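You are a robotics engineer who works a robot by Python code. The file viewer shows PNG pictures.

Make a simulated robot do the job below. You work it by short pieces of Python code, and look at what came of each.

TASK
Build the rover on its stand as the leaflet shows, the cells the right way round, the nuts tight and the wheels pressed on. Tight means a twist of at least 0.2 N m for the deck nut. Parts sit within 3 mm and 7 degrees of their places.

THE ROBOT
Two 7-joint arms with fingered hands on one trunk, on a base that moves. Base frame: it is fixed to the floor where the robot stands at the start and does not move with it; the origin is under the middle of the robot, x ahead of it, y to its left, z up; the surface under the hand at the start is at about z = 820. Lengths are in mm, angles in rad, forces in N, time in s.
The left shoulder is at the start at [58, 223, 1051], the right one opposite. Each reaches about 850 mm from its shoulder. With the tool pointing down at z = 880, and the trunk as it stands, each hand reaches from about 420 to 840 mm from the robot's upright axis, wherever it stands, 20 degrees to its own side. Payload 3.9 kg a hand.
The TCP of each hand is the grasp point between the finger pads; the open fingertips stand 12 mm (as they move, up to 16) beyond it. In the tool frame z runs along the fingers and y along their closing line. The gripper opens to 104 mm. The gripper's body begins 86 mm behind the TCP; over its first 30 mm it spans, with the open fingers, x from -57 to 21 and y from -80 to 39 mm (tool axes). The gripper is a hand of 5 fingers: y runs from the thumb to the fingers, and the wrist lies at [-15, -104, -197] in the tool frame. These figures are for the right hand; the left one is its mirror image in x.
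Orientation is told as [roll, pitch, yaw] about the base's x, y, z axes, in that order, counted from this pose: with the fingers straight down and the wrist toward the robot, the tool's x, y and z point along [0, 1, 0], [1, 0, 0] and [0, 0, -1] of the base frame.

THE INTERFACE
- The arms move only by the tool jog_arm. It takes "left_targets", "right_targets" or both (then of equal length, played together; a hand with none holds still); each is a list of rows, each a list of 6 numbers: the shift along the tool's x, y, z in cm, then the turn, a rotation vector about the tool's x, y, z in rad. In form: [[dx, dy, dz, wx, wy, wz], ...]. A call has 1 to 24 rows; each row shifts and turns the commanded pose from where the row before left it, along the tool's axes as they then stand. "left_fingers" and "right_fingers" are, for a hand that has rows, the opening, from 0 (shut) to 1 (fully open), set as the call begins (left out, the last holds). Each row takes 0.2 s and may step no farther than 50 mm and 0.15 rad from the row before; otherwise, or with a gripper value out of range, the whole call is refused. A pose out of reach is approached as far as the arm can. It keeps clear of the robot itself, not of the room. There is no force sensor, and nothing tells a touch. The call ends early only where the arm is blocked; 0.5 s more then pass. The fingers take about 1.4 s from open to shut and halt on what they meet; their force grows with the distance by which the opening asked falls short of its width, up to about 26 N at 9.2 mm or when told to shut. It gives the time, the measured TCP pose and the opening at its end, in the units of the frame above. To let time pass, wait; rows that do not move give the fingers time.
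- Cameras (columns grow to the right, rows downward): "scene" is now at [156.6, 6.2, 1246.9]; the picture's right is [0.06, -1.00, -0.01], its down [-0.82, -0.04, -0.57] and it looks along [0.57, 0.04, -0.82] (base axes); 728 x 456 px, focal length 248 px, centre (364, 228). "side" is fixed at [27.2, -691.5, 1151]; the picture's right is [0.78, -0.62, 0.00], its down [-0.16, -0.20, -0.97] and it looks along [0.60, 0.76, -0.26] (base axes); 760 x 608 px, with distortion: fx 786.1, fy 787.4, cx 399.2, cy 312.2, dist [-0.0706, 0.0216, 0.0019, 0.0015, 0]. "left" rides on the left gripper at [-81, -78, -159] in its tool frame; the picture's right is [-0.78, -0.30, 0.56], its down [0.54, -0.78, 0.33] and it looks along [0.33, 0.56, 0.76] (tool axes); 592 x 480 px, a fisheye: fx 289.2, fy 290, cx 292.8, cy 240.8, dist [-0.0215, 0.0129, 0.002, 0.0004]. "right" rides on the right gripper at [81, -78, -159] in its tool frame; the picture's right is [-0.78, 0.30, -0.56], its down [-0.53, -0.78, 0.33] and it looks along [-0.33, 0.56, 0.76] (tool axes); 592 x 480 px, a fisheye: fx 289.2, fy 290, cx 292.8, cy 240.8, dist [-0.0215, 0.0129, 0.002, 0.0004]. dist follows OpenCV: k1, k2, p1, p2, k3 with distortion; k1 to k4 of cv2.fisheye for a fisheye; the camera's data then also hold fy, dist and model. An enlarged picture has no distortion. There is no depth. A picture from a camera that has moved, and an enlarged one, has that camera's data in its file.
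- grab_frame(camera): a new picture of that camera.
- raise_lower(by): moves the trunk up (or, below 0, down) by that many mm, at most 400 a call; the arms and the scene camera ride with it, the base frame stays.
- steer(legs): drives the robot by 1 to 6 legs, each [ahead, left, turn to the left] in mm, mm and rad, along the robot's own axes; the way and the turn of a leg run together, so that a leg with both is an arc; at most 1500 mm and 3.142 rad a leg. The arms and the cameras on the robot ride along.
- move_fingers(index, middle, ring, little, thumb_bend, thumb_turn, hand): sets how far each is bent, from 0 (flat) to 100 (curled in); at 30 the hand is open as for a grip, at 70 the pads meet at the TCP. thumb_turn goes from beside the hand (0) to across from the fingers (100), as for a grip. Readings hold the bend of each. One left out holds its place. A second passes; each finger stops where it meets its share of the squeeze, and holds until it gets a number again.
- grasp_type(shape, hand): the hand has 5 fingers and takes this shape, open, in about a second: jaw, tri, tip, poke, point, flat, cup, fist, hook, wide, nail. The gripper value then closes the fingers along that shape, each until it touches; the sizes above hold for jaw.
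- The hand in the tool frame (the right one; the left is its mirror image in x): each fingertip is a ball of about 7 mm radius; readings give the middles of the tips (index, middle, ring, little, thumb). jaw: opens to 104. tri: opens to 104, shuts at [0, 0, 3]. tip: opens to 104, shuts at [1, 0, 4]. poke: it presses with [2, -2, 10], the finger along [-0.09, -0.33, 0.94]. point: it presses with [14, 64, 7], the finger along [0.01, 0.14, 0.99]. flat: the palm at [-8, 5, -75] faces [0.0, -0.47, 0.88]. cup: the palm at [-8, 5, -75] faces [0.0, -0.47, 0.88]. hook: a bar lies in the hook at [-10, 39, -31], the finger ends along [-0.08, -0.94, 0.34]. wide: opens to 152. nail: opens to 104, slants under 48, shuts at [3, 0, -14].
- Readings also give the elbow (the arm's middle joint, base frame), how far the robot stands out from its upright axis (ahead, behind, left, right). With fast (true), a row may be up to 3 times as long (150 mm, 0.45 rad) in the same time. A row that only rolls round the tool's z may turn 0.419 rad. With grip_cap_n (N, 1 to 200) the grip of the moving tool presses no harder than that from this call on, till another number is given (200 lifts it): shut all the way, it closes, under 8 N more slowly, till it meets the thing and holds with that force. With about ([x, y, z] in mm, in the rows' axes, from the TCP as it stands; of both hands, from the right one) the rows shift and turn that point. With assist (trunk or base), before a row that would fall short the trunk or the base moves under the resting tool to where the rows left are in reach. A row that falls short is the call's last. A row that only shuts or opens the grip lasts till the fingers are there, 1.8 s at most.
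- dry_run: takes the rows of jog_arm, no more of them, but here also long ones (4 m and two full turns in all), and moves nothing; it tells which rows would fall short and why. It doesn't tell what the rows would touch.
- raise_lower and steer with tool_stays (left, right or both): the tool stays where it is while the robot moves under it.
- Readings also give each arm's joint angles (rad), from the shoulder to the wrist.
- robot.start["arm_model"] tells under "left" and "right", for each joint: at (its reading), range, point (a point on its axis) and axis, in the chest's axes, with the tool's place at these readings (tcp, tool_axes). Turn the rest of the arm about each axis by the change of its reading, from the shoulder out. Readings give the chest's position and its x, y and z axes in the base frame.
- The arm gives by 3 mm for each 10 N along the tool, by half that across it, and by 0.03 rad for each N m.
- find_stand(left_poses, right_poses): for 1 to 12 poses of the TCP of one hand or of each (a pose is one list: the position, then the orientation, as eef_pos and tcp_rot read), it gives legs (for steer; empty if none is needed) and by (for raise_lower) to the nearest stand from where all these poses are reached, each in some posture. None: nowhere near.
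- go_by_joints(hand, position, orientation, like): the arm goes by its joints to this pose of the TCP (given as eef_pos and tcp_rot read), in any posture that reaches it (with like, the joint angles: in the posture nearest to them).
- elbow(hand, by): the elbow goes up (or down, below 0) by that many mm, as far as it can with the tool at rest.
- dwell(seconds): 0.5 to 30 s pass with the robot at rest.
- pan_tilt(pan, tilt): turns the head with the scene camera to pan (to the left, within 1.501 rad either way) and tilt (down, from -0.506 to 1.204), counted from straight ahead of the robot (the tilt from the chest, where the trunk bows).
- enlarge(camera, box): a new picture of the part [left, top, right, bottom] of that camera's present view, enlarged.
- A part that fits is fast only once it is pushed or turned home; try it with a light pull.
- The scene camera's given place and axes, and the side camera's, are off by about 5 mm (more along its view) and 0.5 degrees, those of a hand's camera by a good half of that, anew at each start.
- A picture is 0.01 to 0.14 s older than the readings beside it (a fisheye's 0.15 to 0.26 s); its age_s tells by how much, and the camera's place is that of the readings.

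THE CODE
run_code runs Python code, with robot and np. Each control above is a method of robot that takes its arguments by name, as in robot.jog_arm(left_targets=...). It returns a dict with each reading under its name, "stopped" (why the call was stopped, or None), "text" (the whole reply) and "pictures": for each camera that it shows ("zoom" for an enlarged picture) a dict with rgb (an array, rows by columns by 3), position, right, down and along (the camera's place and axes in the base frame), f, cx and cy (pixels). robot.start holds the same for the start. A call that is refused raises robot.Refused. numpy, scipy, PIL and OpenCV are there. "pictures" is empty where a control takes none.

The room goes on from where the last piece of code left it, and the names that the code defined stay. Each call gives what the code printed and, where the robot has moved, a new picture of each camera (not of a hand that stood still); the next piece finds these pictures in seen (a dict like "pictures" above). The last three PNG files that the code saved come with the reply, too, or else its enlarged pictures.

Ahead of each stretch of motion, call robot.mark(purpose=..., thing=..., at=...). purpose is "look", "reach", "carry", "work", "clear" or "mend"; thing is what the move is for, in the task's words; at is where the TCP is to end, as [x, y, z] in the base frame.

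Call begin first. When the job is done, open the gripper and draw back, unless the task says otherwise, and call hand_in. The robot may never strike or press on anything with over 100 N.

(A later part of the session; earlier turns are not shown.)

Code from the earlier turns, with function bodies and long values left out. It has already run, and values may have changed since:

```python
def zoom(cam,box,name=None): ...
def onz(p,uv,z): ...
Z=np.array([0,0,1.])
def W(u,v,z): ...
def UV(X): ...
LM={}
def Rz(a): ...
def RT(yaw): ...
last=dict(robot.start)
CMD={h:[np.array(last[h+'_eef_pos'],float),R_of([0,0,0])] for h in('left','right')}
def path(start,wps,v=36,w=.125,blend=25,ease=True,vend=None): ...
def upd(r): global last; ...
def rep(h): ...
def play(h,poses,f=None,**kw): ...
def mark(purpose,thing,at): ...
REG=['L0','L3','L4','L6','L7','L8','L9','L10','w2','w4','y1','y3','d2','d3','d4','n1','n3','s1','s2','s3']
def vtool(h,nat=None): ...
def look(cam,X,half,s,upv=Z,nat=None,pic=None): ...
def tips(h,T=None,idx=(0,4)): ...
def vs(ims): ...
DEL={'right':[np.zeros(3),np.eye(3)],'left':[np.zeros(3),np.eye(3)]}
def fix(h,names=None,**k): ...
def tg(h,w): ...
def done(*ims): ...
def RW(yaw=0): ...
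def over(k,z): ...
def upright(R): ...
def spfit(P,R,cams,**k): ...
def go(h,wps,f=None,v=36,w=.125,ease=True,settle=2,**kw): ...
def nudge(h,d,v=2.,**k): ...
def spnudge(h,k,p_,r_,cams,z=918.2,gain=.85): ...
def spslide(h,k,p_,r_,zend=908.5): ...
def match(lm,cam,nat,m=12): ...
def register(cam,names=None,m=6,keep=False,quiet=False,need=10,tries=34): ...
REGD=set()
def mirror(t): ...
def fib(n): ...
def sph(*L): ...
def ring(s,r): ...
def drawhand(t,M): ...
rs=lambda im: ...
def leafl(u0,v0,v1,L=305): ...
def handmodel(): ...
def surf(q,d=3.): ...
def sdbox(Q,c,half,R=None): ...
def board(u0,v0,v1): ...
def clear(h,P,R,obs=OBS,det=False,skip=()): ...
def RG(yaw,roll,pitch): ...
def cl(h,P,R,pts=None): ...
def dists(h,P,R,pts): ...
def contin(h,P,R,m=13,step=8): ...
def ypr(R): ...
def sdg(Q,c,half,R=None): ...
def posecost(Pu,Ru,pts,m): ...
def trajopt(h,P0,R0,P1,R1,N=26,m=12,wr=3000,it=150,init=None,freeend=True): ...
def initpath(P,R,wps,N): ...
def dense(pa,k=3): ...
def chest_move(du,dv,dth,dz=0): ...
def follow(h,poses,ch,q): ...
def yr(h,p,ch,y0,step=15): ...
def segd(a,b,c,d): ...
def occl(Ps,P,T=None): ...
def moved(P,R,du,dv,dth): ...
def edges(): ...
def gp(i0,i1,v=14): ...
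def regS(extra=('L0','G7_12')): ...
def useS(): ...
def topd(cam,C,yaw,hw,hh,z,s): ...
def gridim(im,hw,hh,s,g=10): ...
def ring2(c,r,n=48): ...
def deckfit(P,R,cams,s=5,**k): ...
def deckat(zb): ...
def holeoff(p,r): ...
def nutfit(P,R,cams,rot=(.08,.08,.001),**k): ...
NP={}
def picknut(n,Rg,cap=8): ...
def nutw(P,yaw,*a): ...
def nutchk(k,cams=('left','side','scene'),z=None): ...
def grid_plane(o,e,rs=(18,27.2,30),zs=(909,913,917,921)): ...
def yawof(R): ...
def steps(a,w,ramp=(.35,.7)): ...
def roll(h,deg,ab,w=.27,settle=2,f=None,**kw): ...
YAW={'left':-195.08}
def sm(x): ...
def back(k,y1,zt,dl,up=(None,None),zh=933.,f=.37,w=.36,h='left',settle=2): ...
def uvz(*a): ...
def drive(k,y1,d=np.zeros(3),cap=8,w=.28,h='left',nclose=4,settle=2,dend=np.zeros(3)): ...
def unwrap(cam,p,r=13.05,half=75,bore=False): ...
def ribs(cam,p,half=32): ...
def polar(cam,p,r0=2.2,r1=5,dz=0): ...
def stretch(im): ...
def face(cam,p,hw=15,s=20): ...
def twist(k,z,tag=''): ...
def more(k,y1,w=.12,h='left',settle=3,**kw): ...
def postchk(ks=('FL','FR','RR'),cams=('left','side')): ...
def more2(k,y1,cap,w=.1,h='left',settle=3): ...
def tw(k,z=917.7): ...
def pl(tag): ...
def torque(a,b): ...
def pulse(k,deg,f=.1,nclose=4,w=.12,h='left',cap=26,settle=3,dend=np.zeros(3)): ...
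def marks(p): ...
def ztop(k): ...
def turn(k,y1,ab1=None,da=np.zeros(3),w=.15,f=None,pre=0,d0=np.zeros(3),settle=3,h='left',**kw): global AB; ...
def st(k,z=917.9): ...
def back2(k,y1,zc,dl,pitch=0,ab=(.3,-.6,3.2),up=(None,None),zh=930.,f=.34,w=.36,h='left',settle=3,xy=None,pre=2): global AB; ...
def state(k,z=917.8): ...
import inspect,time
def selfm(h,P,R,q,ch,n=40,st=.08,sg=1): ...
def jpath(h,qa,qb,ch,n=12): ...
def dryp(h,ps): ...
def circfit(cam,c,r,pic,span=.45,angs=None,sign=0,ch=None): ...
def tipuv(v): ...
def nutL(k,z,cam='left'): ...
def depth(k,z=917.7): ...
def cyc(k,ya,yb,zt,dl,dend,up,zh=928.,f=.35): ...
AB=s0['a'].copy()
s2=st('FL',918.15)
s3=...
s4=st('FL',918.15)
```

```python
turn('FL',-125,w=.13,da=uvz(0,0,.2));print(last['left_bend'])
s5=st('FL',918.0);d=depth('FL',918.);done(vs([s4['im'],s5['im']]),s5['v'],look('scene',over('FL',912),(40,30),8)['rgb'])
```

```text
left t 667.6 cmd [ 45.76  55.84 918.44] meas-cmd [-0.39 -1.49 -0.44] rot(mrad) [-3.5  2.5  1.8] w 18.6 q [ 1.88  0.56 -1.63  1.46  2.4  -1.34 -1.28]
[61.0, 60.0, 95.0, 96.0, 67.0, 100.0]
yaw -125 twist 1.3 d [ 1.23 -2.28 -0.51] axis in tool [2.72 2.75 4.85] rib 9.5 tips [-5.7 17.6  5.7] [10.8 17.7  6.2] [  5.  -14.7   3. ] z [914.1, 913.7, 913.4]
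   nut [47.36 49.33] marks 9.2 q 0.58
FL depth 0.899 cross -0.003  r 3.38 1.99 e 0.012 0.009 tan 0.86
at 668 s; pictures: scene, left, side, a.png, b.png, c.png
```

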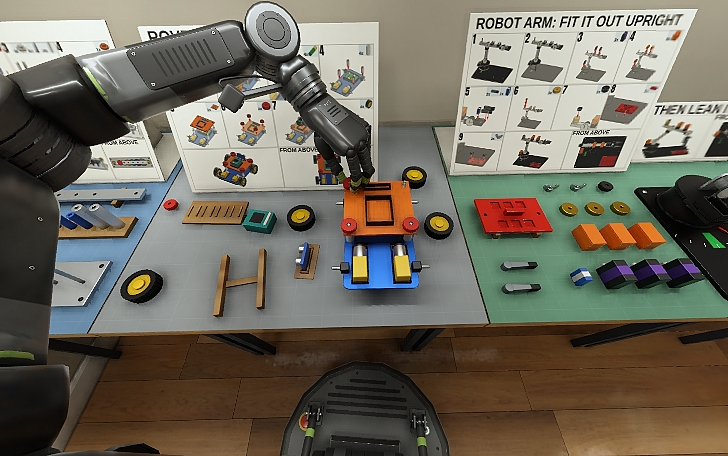

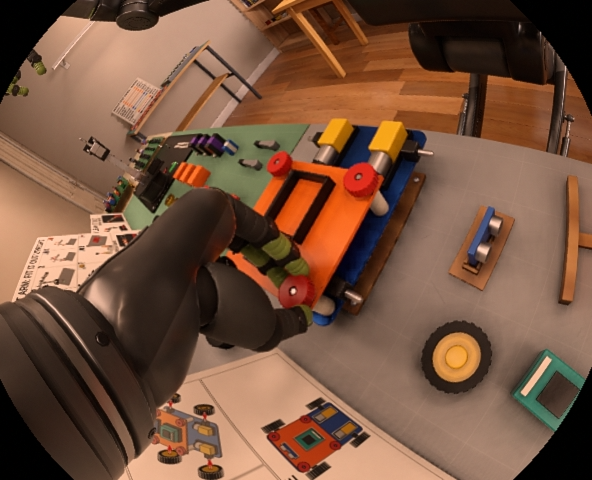

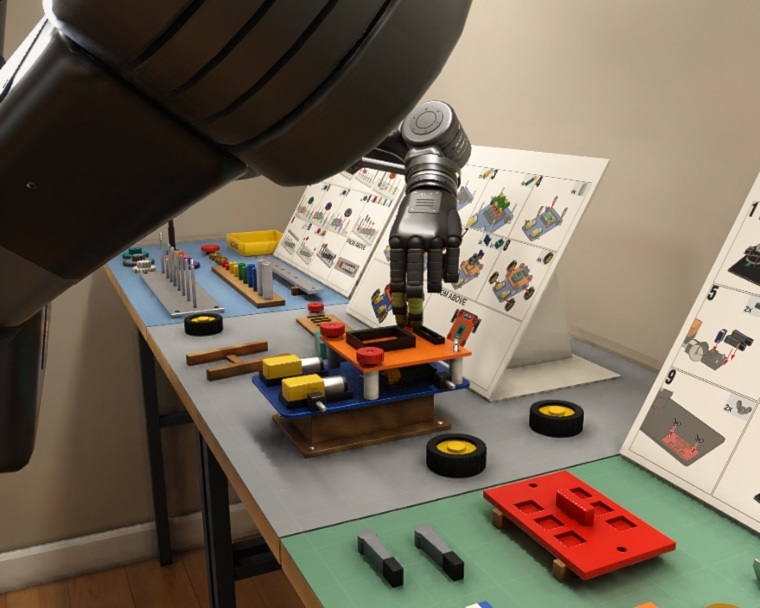

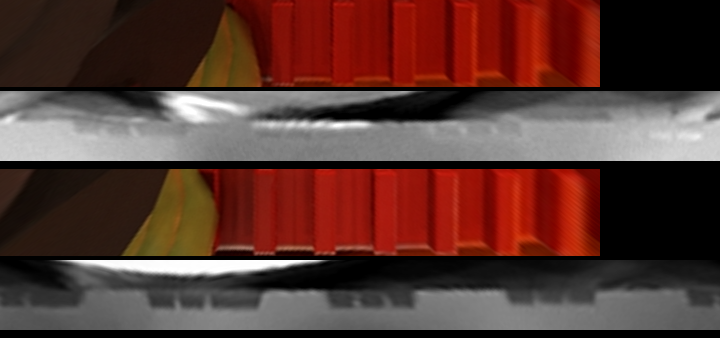

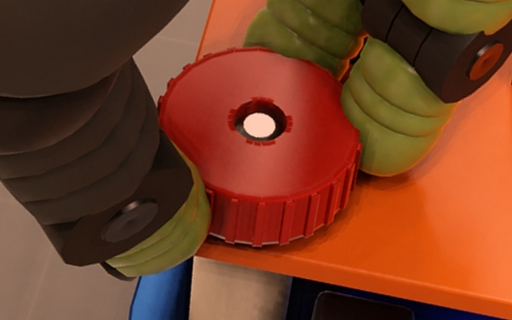

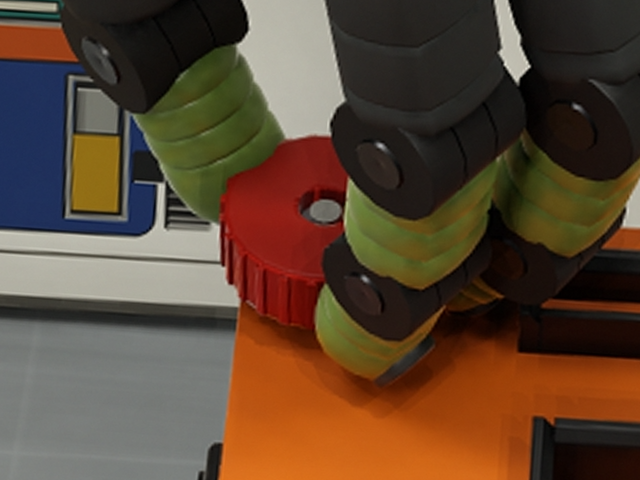

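```python
turn('FL',-147,w=.13,da=uvz(0,0,-.5));print(last['left_bend'])
s6=st('FL',917.95);d=depth('FL',917.95);done(vs([s5['im'],s6['im']]),s6['v'],look('side',over('FL',912),(40,30),8)['rgb'])
```

```text
left t 669.0 cmd [ 47.61  55.84 917.94] meas-cmd [-1.04 -1.85 -1.74] rot(mrad) [-5.4  6.4  2.9] w 18.3 q [ 1.86  0.4  -1.61  1.24  2.43 -1.65 -1.59]
[60.0, 59.0, 95.0, 96.0, 67.0, 100.0]
yaw -147 twist 3.3 d [ 1.54 -1.6  -0.13] axis in tool [3.12 3.57 4.89] rib 2.1 tips [-6.8 18.4  5.1] [10.8 17.7  6.2] [  5.3 -13.3   2.8] z [914.8, 913.6, 913.6]
   nut [47.44 49.39] marks 73.5 q 0.28
FL depth 0.843 cross -0.014  r 3.38 1.99 e 0.013 0.011 tan 0.87
at 669 s; pictures: scene, left, side, a.png, b.png, c.png
```

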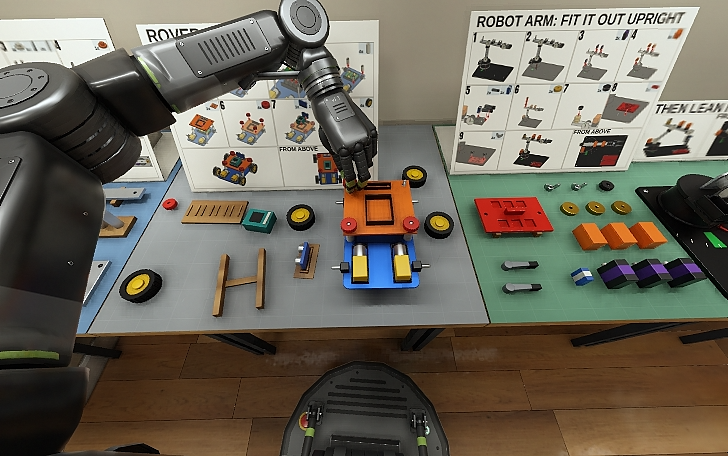

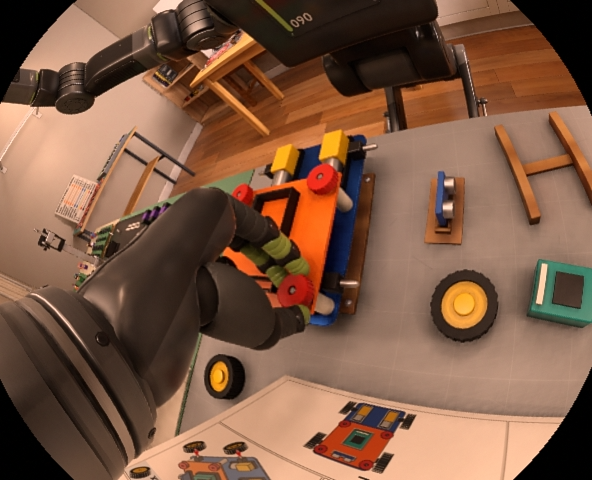

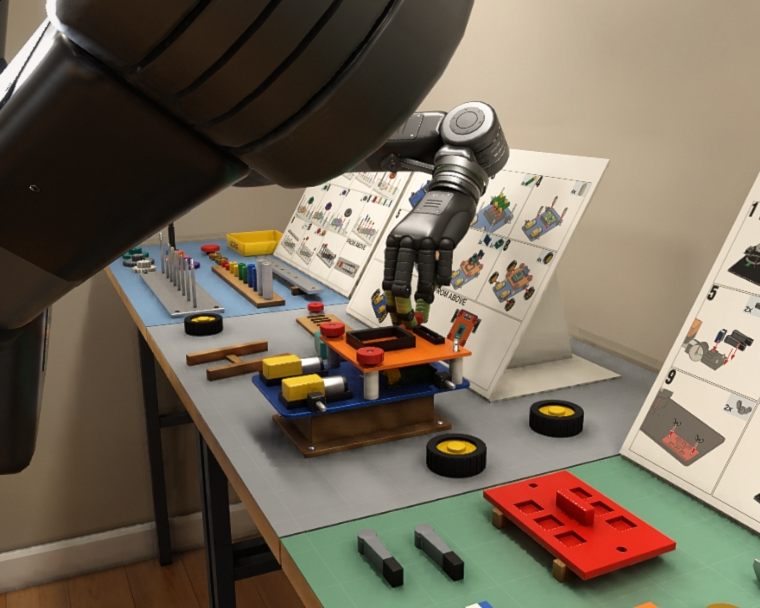

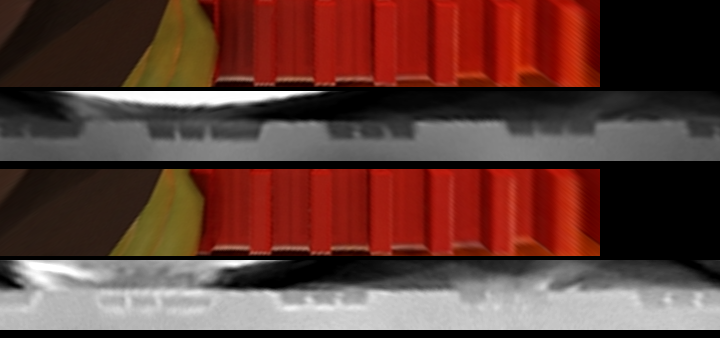

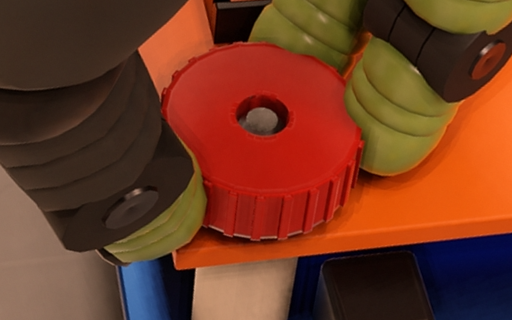

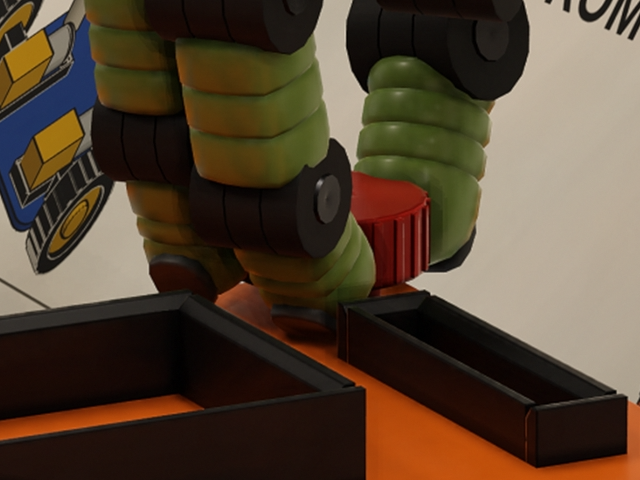

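```python
turn('FL',-169,w=.13,da=uvz(0,0,-.3));print(last['left_bend'])
s7=st('FL',917.9);d=depth('FL',917.9);done(vs([s6['im'],s7['im']]),s7['v'],look('side',over('FL',912),(40,30),8)['rgb'])
```

```text
left t 670.9 cmd [ 49.33  55.15 917.64] meas-cmd [-2.82 -2.8  -1.94] rot(mrad) [ 1.2  9.7 -2.7] w 19.7 q [ 1.84  0.24 -1.6   1.06  2.37 -1.93 -1.9 ]
[61.0, 62.0, 95.0, 96.0, 66.0, 100.0]
yaw -169 twist -3.9 d [-0.41 -2.99  0.01] axis in tool [1.18 2.05 4.6 ] rib 9.8 tips [-5.3 16.9  4.9] [10.5 15.7  6.4] [ 10.4 -13.7   2.7] z [914.7, 913.0, 913.4]
   nut [46.64 50.54] marks 69.1 q 0.41
FL depth 0.821 cross -0.001  r 3.38 1.98 e 0.015 0.012 tan 0.85
at 671 s; pictures: scene, left, side, a.png, b.png, c.png
```

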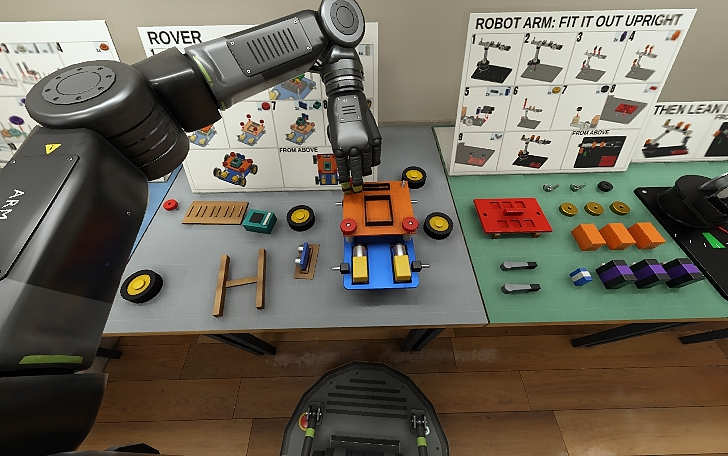

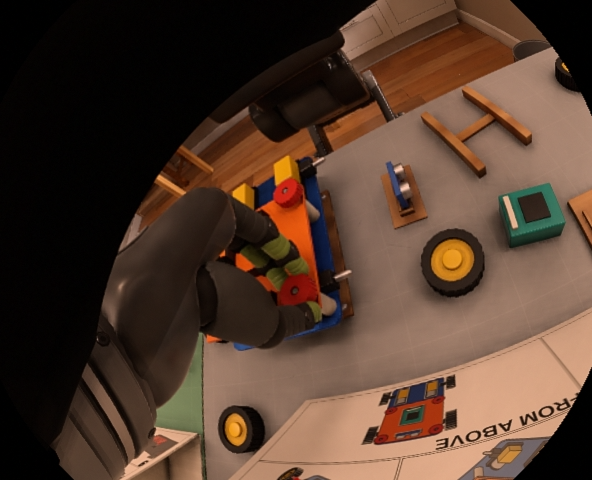

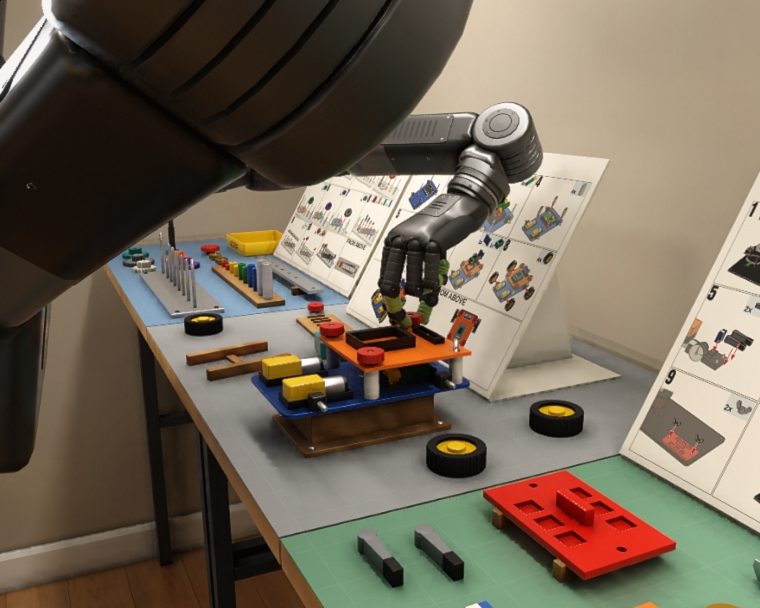

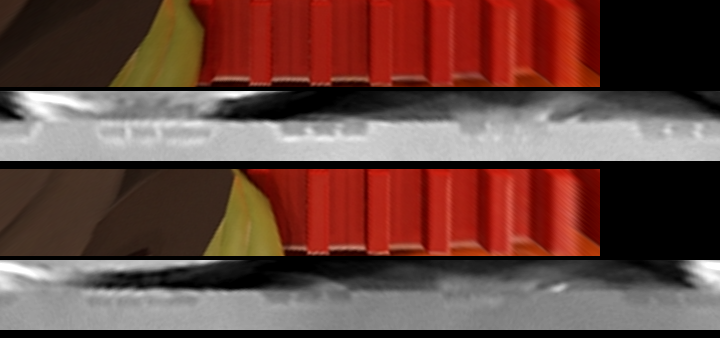

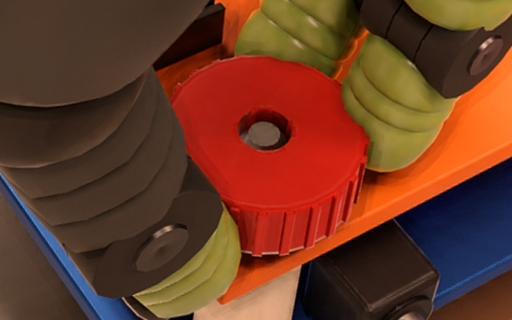

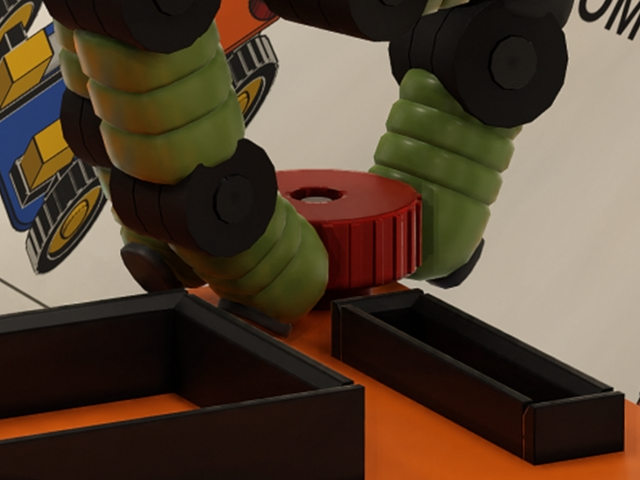

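```python
r=upd(robot.move_fingers(index=61,middle=61,thumb_bend=53,thumb_turn=100,hand='left'));print(last['left_bend'])
print(AB)
c0,R0=CMD['left'];a0=c0+R0@AB;AB=AB+[0,-6.3,0];ps=[(a0-R0@(AB+[0,6.3*(1-t),0]),R0) for t in(.4,.85,1)]
for y in np.cumsum(steps(np.radians(24),.14,(.5,))):
    R=Rz(y)@R0;ps.append((a0-R@AB,R))
YAW['left']=-145
play('left',ps+[ps[-1]]*3)
s0=st('FL',917.9);print(UV(s0['P']));d=depth('FL',917.9);done(vs([s7['im'],s0['im']]),s0['v'],look('side',over('FL',912),(40,30),8)['rgb'])
```

```text
[60.0, 61.0, 95.0, 96.0, 56.0, 100.0]
[3.5  3.11 2.62]
left t 674.4 cmd [ 42.31  52.28 918.3 ] meas-cmd [-2.91 -1.56 -1.7 ] rot(mrad) [ 0.2  6.6 -1.5] w 34.6 q [ 1.87  0.42 -1.62  1.29  2.44 -1.6  -1.55]
yaw -145 twist 0.5 d [-0.38 -1.77 -1.39] axis in tool [ 2.7  -4.68  3.1 ] rib 9.6 tips [-5.4 18.6  3.9] [11.8 17.5  4.4] [  0.6 -30.1   3.2] z [915.1, 914.4, 910.4]
   nut [46.99 50.78] marks 75.9 q 0.20
[ 41.93  50.51 916.9 ]
FL depth 0.854 cross -0.009  r 3.38 1.98 e 0.012 0.014 tan 0.83
at 674 s; pictures: scene, left, side, a.png, b.png, c.png
```

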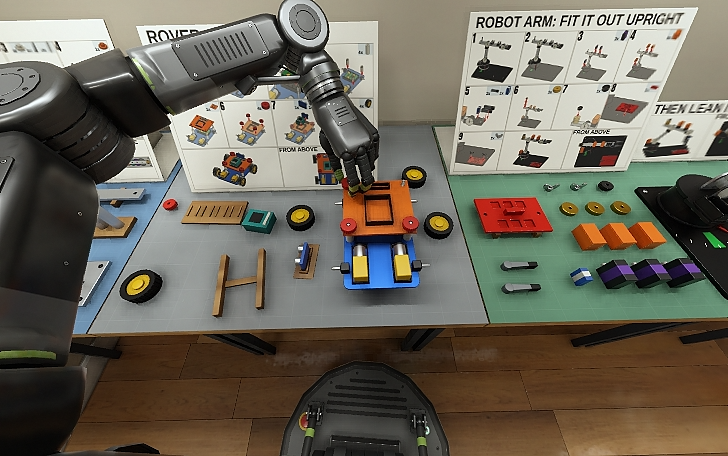

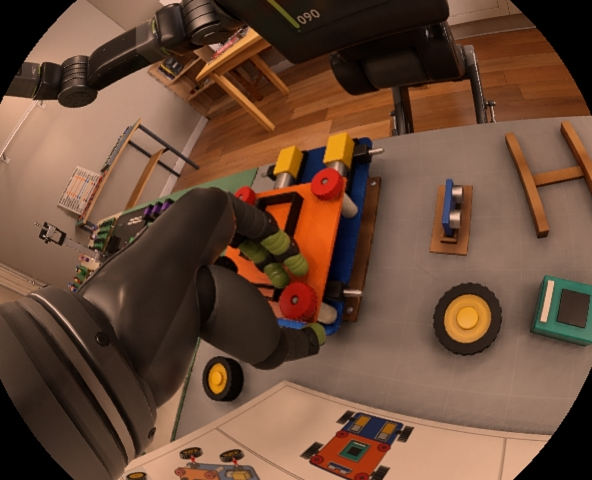

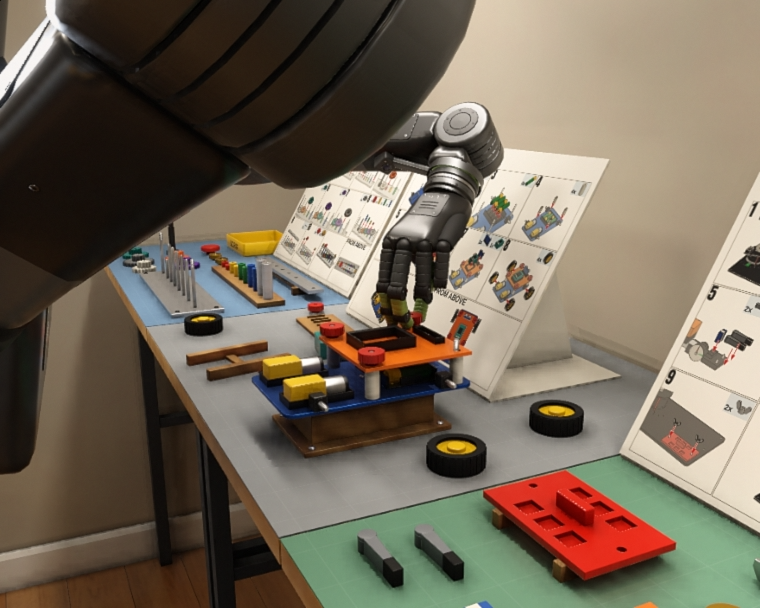

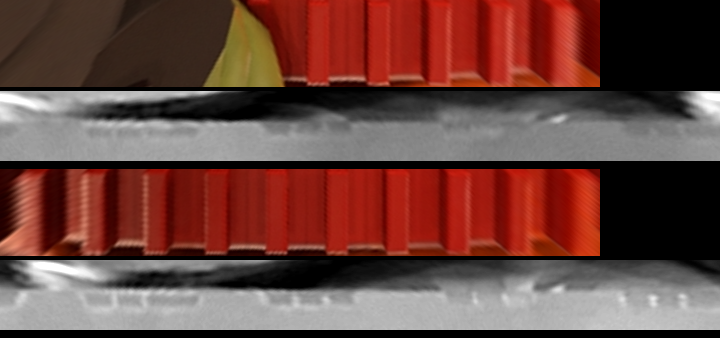

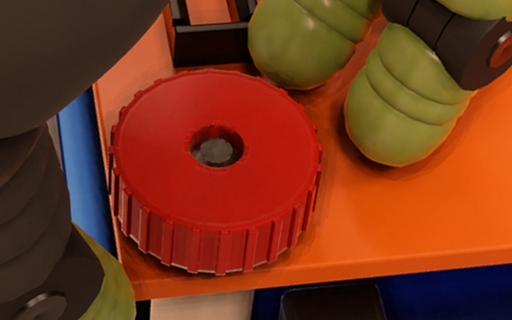

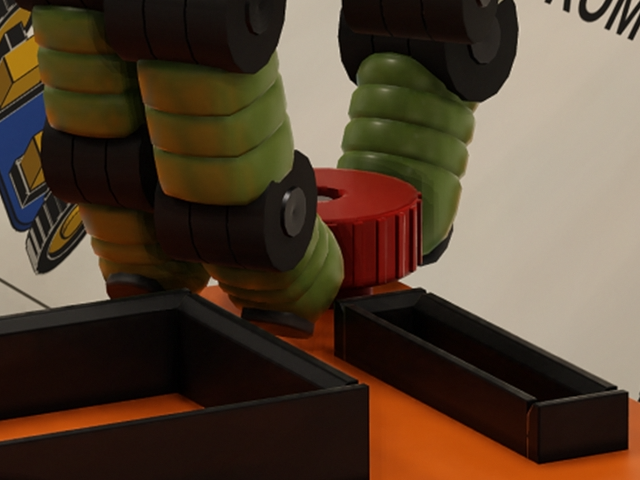

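```python
AB=s0['a'].copy();g0=CMD['left'][0].copy()
r=upd(robot.move_fingers(index=69,middle=69,thumb_bend=69,hand='left'));rep('left');ft=np.array(last['left_fingertips']);print(last['left_bend'],ft[[0,1,4]])
if ft[4,1]<-11 and ft[4,2]>2.5 and min(ft[0,1],ft[1,1])>8 and abs(ft[4,0])<4:
    turn('FL',-160,ab1=AB+[-.4,7.5,0],pre=3,d0=.4*Z,w=.1)
print(last['left_bend'])
s2=st('FL',917.9);d=depth('FL',917.9);done(vs([s0['im'],s2['im']]),s2['v'],look('side',over('FL',912),(40,30),8)['rgb'])
```

```text
left t 675.7 cmd [ 42.31  52.28 918.3 ] meas-cmd [-0.22  0.65  1.4 ] rot(mrad) [-0.5  2.4  2.8] w 16.0 q [ 1.87  0.42 -1.62  1.29  2.44 -1.61 -1.55]
[64.0, 63.0, 95.0, 96.0, 70.0, 100.0] [[ -6.3  11.4   6.2]
 [ 11.9  14.2   5.8]
 [  0.9 -18.    5.2]]
left t 678.2 cmd [ 49.56  55.78 917.91] meas-cmd [-4.96 -5.48  0.49] rot(mrad) [-6.3  8.6  0. ] w 3.2 q [ 1.86  0.3  -1.62  1.13  2.42 -1.81 -1.78]
[66.0, 69.0, 95.0, 96.0, 75.0, 100.0]
tip fit doubtful 2.0567976004220383 0.12449380976402136
yaw -160 twist -8.9 d [-2.64 -4.36  3.8 ] axis in tool [  3.63 -10.49   7.32] rib 2.3 tips [-5.7  7.8  5.2] [11.4  6.8  4.5] [ 9.2  0.9 -1.5] z [917.4, 918.0, 923.3]
   nut [57.22 51.2 ] marks 18.2 q 0.61
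FL depth 0.798 cross -0.202  r 3.50 2.01 e 0.082 0.159 tan 0.84
at 679 s; pictures: scene, left, side, a.png, b.png, c.png
```

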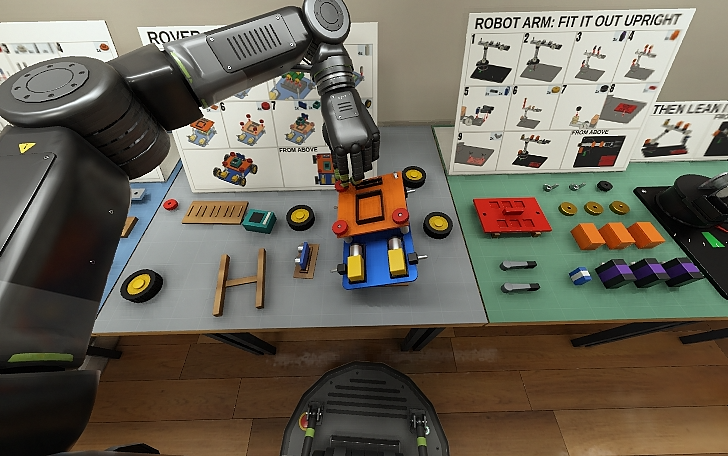

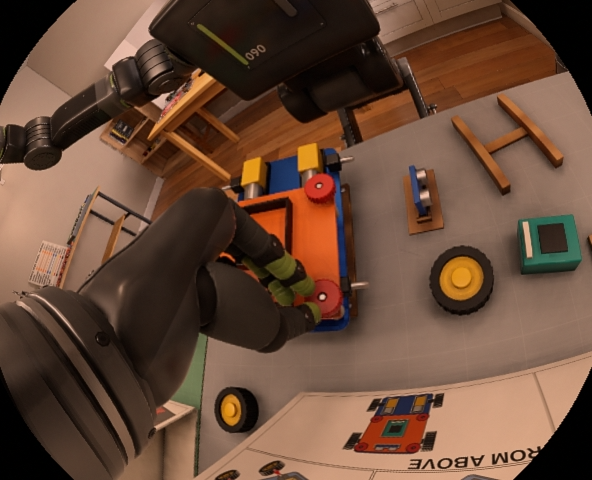

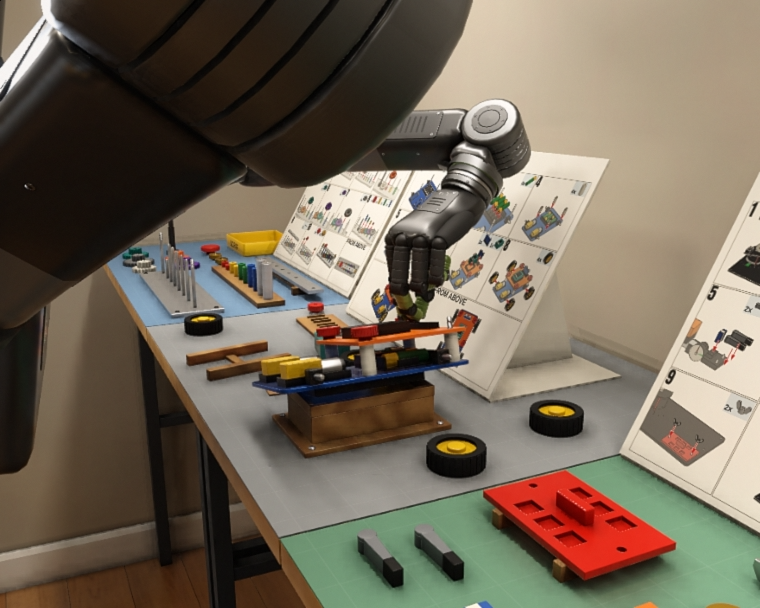

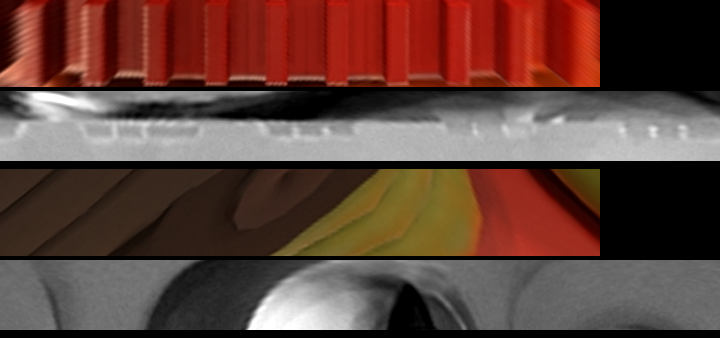

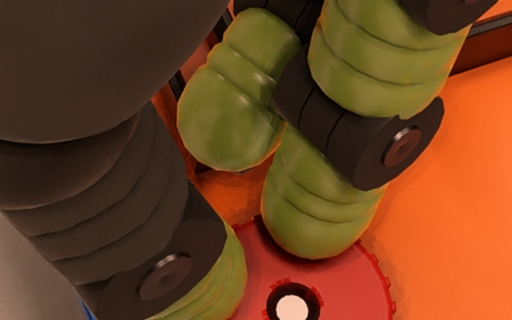

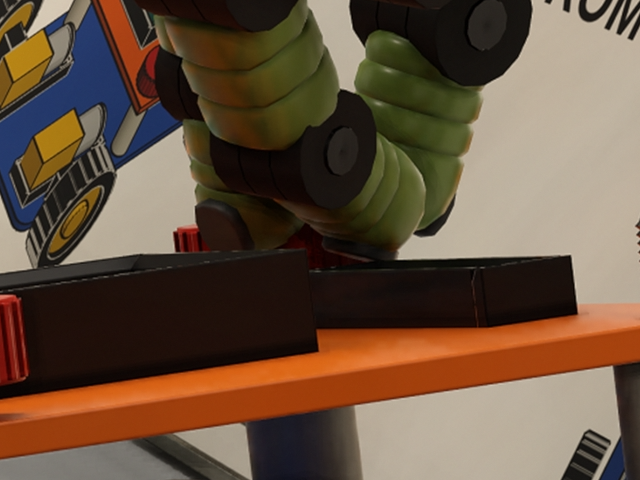

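```python
REGD.clear();register('left',[n for n in REG if n in LM],quiet=True);P,R=vtool('left');print(UV(P),[UV(t) for t in tips('left',(P,R),(0,1,4))])
done(look('side',W(-40,0,885),(130,70),5)['rgb'],zoom('scene',[320,160,450,300])['rgb'],look('left',W(30,40,895),(70,55),7,upv=-R[:,2])['rgb'])
```

```text
[ 48.23  51.81 922.09] [array([ 38.48,  54.39, 917.78]), array([ 45.22,  38.63, 918.38]), array([ 50.63,  42.9 , 923.69])]
at 679 s; pictures: a.png, b.png, c.png
```

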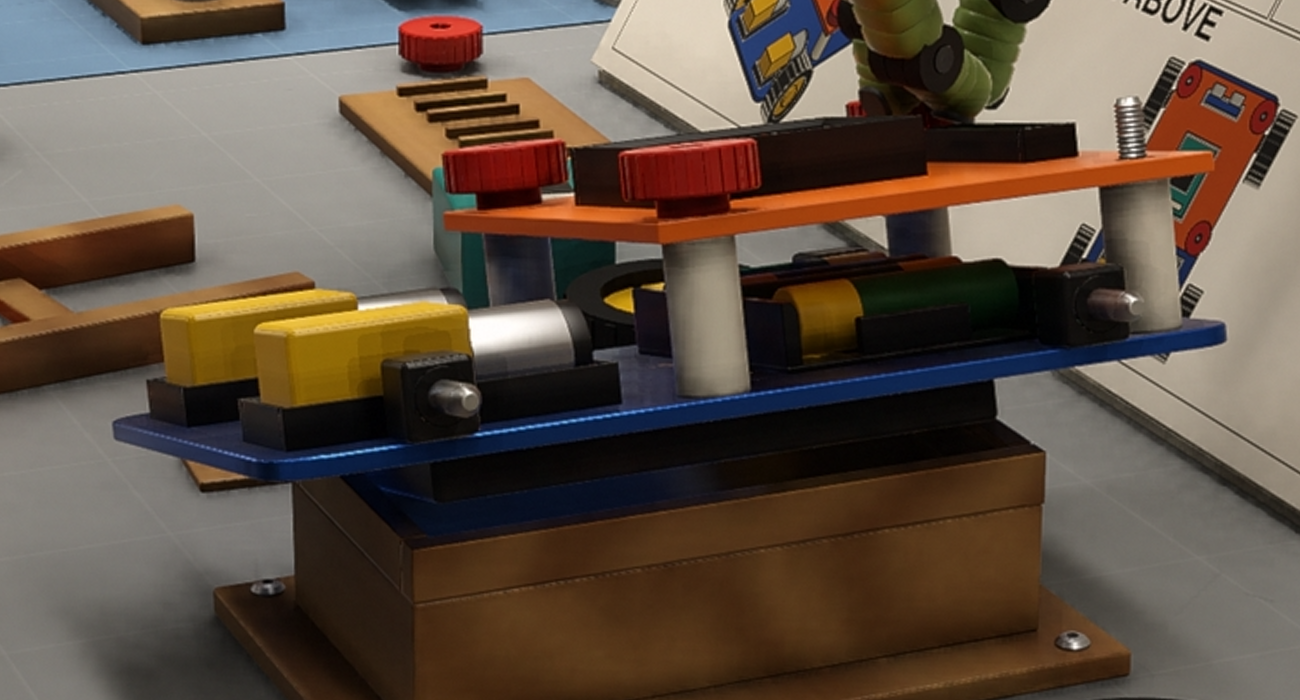

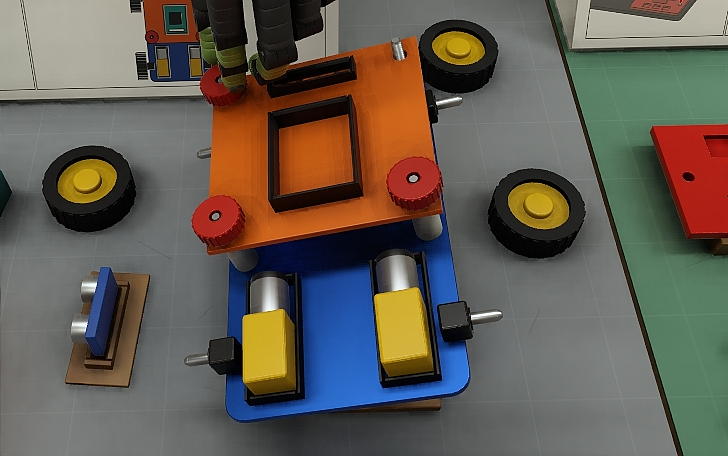

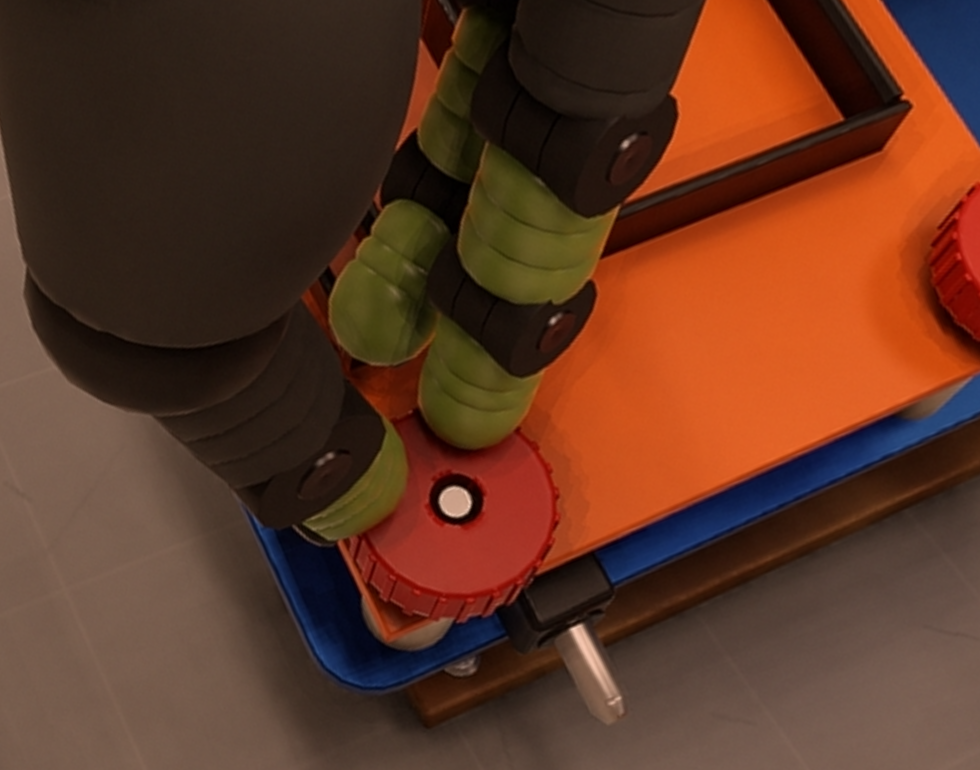

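```python
c0,R0=CMD['left'];mark('mend','chassis tipped on its stand',c0+uvz(-2,-4,17))
go('left',[(c0+uvz(-2,-4,17),R0,1.3)],settle=2);print(last['left_bend'],last['left_fingertips'])
done(look('side',W(-40,0,885),(130,70),5)['rgb'])
```

```text
left t 682.5 cmd [ 47.56  51.78 934.91] meas-cmd [-0.17 -1.6  -2.41] rot(mrad) [ 4.8  7.3 -6. ] w 0.0 q [ 1.88  0.28 -1.6   1.1   2.42 -1.85 -1.76]
[71.0, 72.0, 95.0, 96.0, 69.0, 100.0] [[-5.6, 1.1, 2.3], [11.3, 2.1, 1.6], [25.1, -7.0, -56.3], [35.5, -7.2, -62.2], [2.2, -9.1, 2.6]]
at 682 s; pictures: scene, left, side, a.png
```

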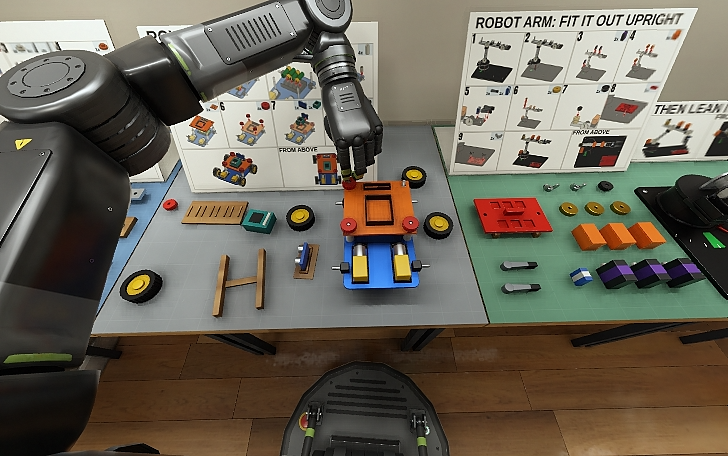

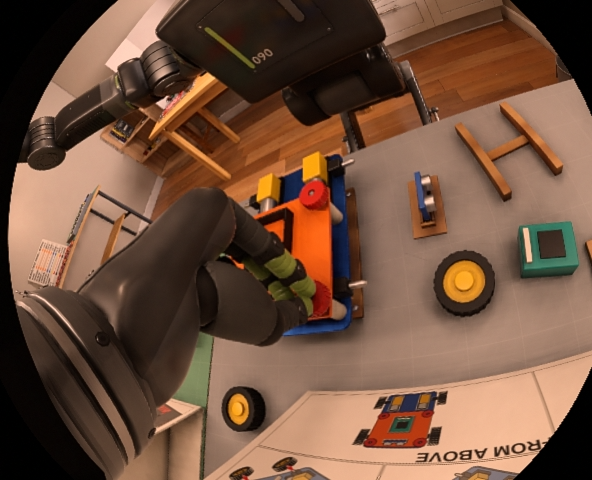

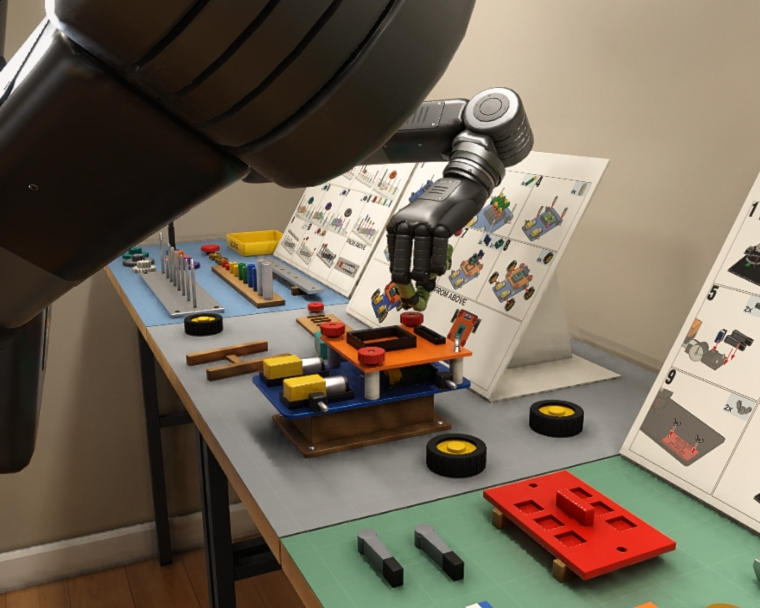

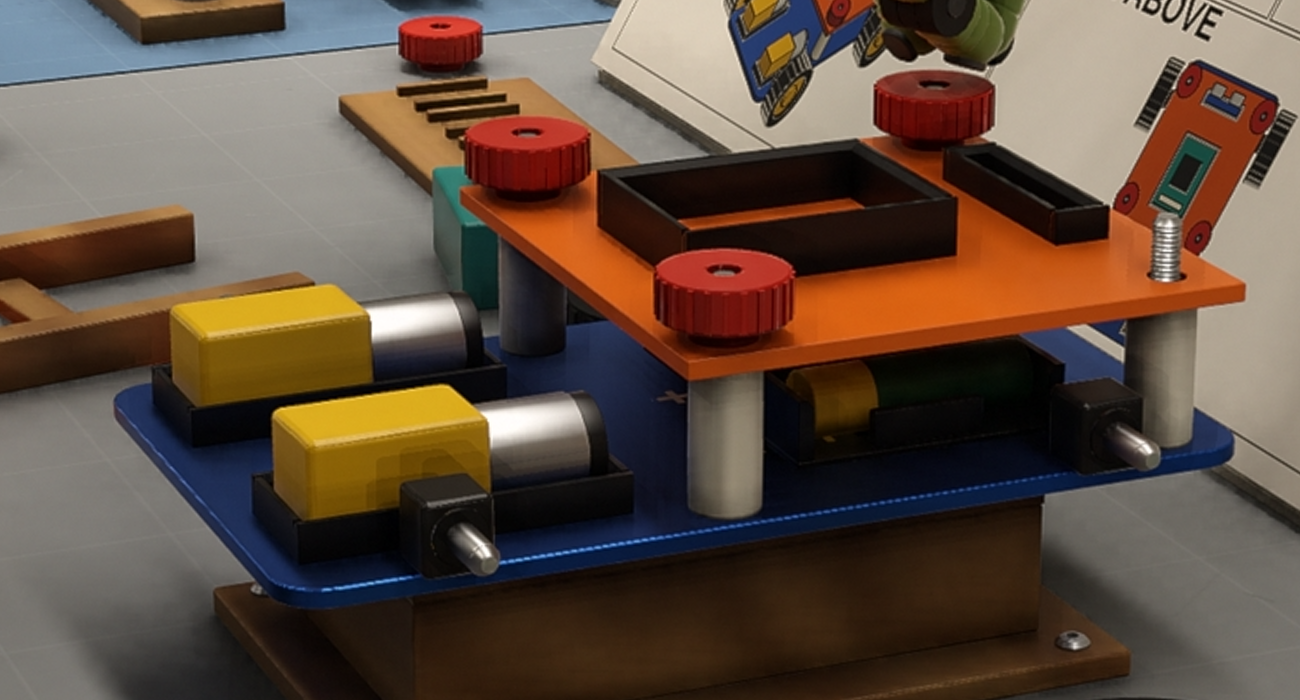

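```python
print(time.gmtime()[3:5])
v=look('side',W(-40,0,885),(130,70),5)
for px in[(412,548),(1044,452),(295,483)]: print([UV(np.ravel(onz(v,px,z))).round(1) for z in(866,868)])
c0,R0=CMD['left'];DEL['left']=[uvz(0,-.8,-1),np.eye(3)]
for yw in(-60,-40,-20):
    RgN=RT(yw)
    wps=[(c0+uvz(0,20,16),RT(-155),16),(W(50,250,935),RT((-155+yw)/2-10)),tg('left',(NP['n1']+uvz(-12,-25,65),RT(yw-10))),tg('left',(NP['n1']+32*Z,RgN,16))]
    ps=path(CMD['left'],wps,w=.14);print(yw,len(ps),dryp('left',ps),min(clear('left',*p) for p in ps),clear('left',NP['n1'],RgN,det=True))
done()
```

```text
(11, 7)
[array([-104. ,  -36.7,  866. ]), array([-105.7,  -41.4,  868. ])]
[array([ 29.6, -37.5, 866. ]), array([ 27. , -42.2, 868. ])]
[array([-113.6,    4.3,  866. ]), array([-115.2,   -0.7,  868. ])]
-60 17 every row is in reach 33.8 {'rover': (20.3, 'index3'), 'gear': (56.9, 'curl'), 'wall': (223.9, 'hypo'), 'table': (0.8, 'index3'), 'foot1': (22.1, 'index3'), 'foot2': (63.8, 'curl'), 'green': (588.9, 'index')}
-40 19 every row is in reach 32.2 {'rover': (16.4, 'index2'), 'gear': (52.1, 'curl'), 'wall': (229.4, 'hypo'), 'table': (0.8, 'index3'), 'foot1': (18.6, 'index3'), 'foot2': (58.8, 'curl'), 'green': (594.1, 'index')}
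-20 22 every row is in reach 31.0 {'rover': (17.5, 'index2'), 'gear': (55.5, 'curl'), 'wall': (239.4, 'curl'), 'table': (0.8, 'index3'), 'foot1': (20.6, 'index3'), 'foot2': (59.2, 'curl'), 'green': (602.5, 'index')}
at 682 s; pictures: scene, side, a.png
```

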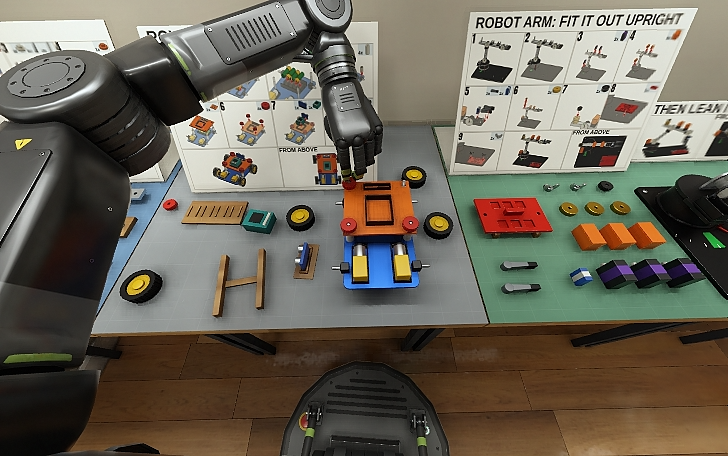

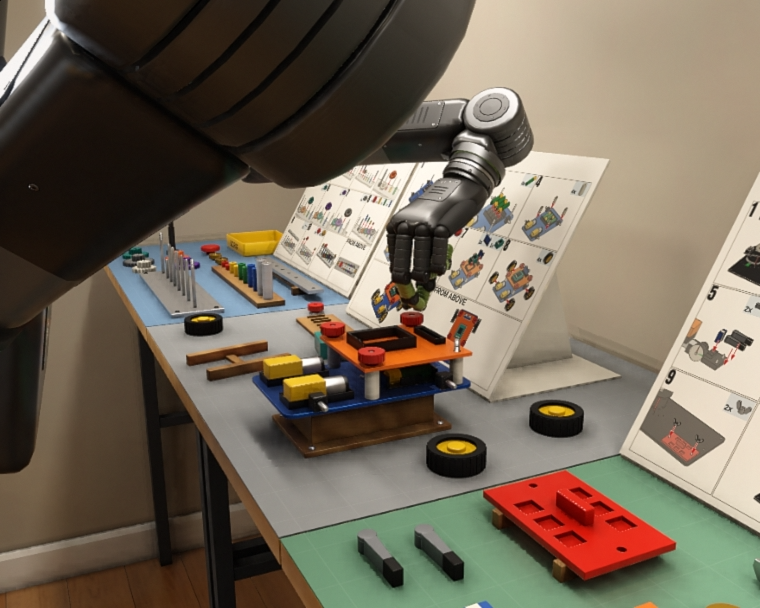

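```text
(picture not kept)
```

```python
yw=-60;RgN=RT(yw)
wps=[(c0+uvz(0,20,16),RT(-155),16),(W(50,250,935),RT((-155+yw)/2-10)),tg('left',(NP['n1']+uvz(-12,-25,65),RT(yw-10))),tg('left',(NP['n1']+32*Z,RgN,16))]
ps=path(CMD['left'],wps,w=.14);mark('reach','deck nut, front right',NP['n1'])
play('left',ps+[ps[-1]]*2,.38);fix('left');YAW['left']=yw
p_,r_,im=nutfit(NP['n1'],RW(),('left','side'),rot=(.001,.001,.001));print(UV(p_)-UV(NP['n1']),last['left_fingertips'],last['left_elbow'])
done(im)
```

```text
left t 687.0 cmd [ 77.35 445.03 866.76] meas-cmd [ 0.34 -1.75 -0.26] rot(mrad) [-1.4  8.4 -3.6] w 39.6 q [ 1.87  1.43 -1.69  1.51  2.11 -1.2  -0.98]
left reg n 10 med 0.04 bad [] e [-0.63  2.58  0.12]
left true [ 78.   446.29 867.1 ] true-cmd [0.65 1.26 0.34] rot mrad [-0.6  8.4 -3.6]
fit [ 77.28 444.43 833.85] drot deg [0. 0. 0.] inl [0.62, 0.79]
tilt u,v deg [ 0.01 -0.01]
[-0.06  0.2   0.09] [[-9.0, 27.1, 3.2], [8.8, 26.5, 2.3], [25.1, -7.0, -56.3], [35.5, -7.2, -62.2], [-0.6, -27.7, 3.1]] [369.3, 539.7, 1059.0]
at 687 s; pictures: scene, left, side, a.png
```

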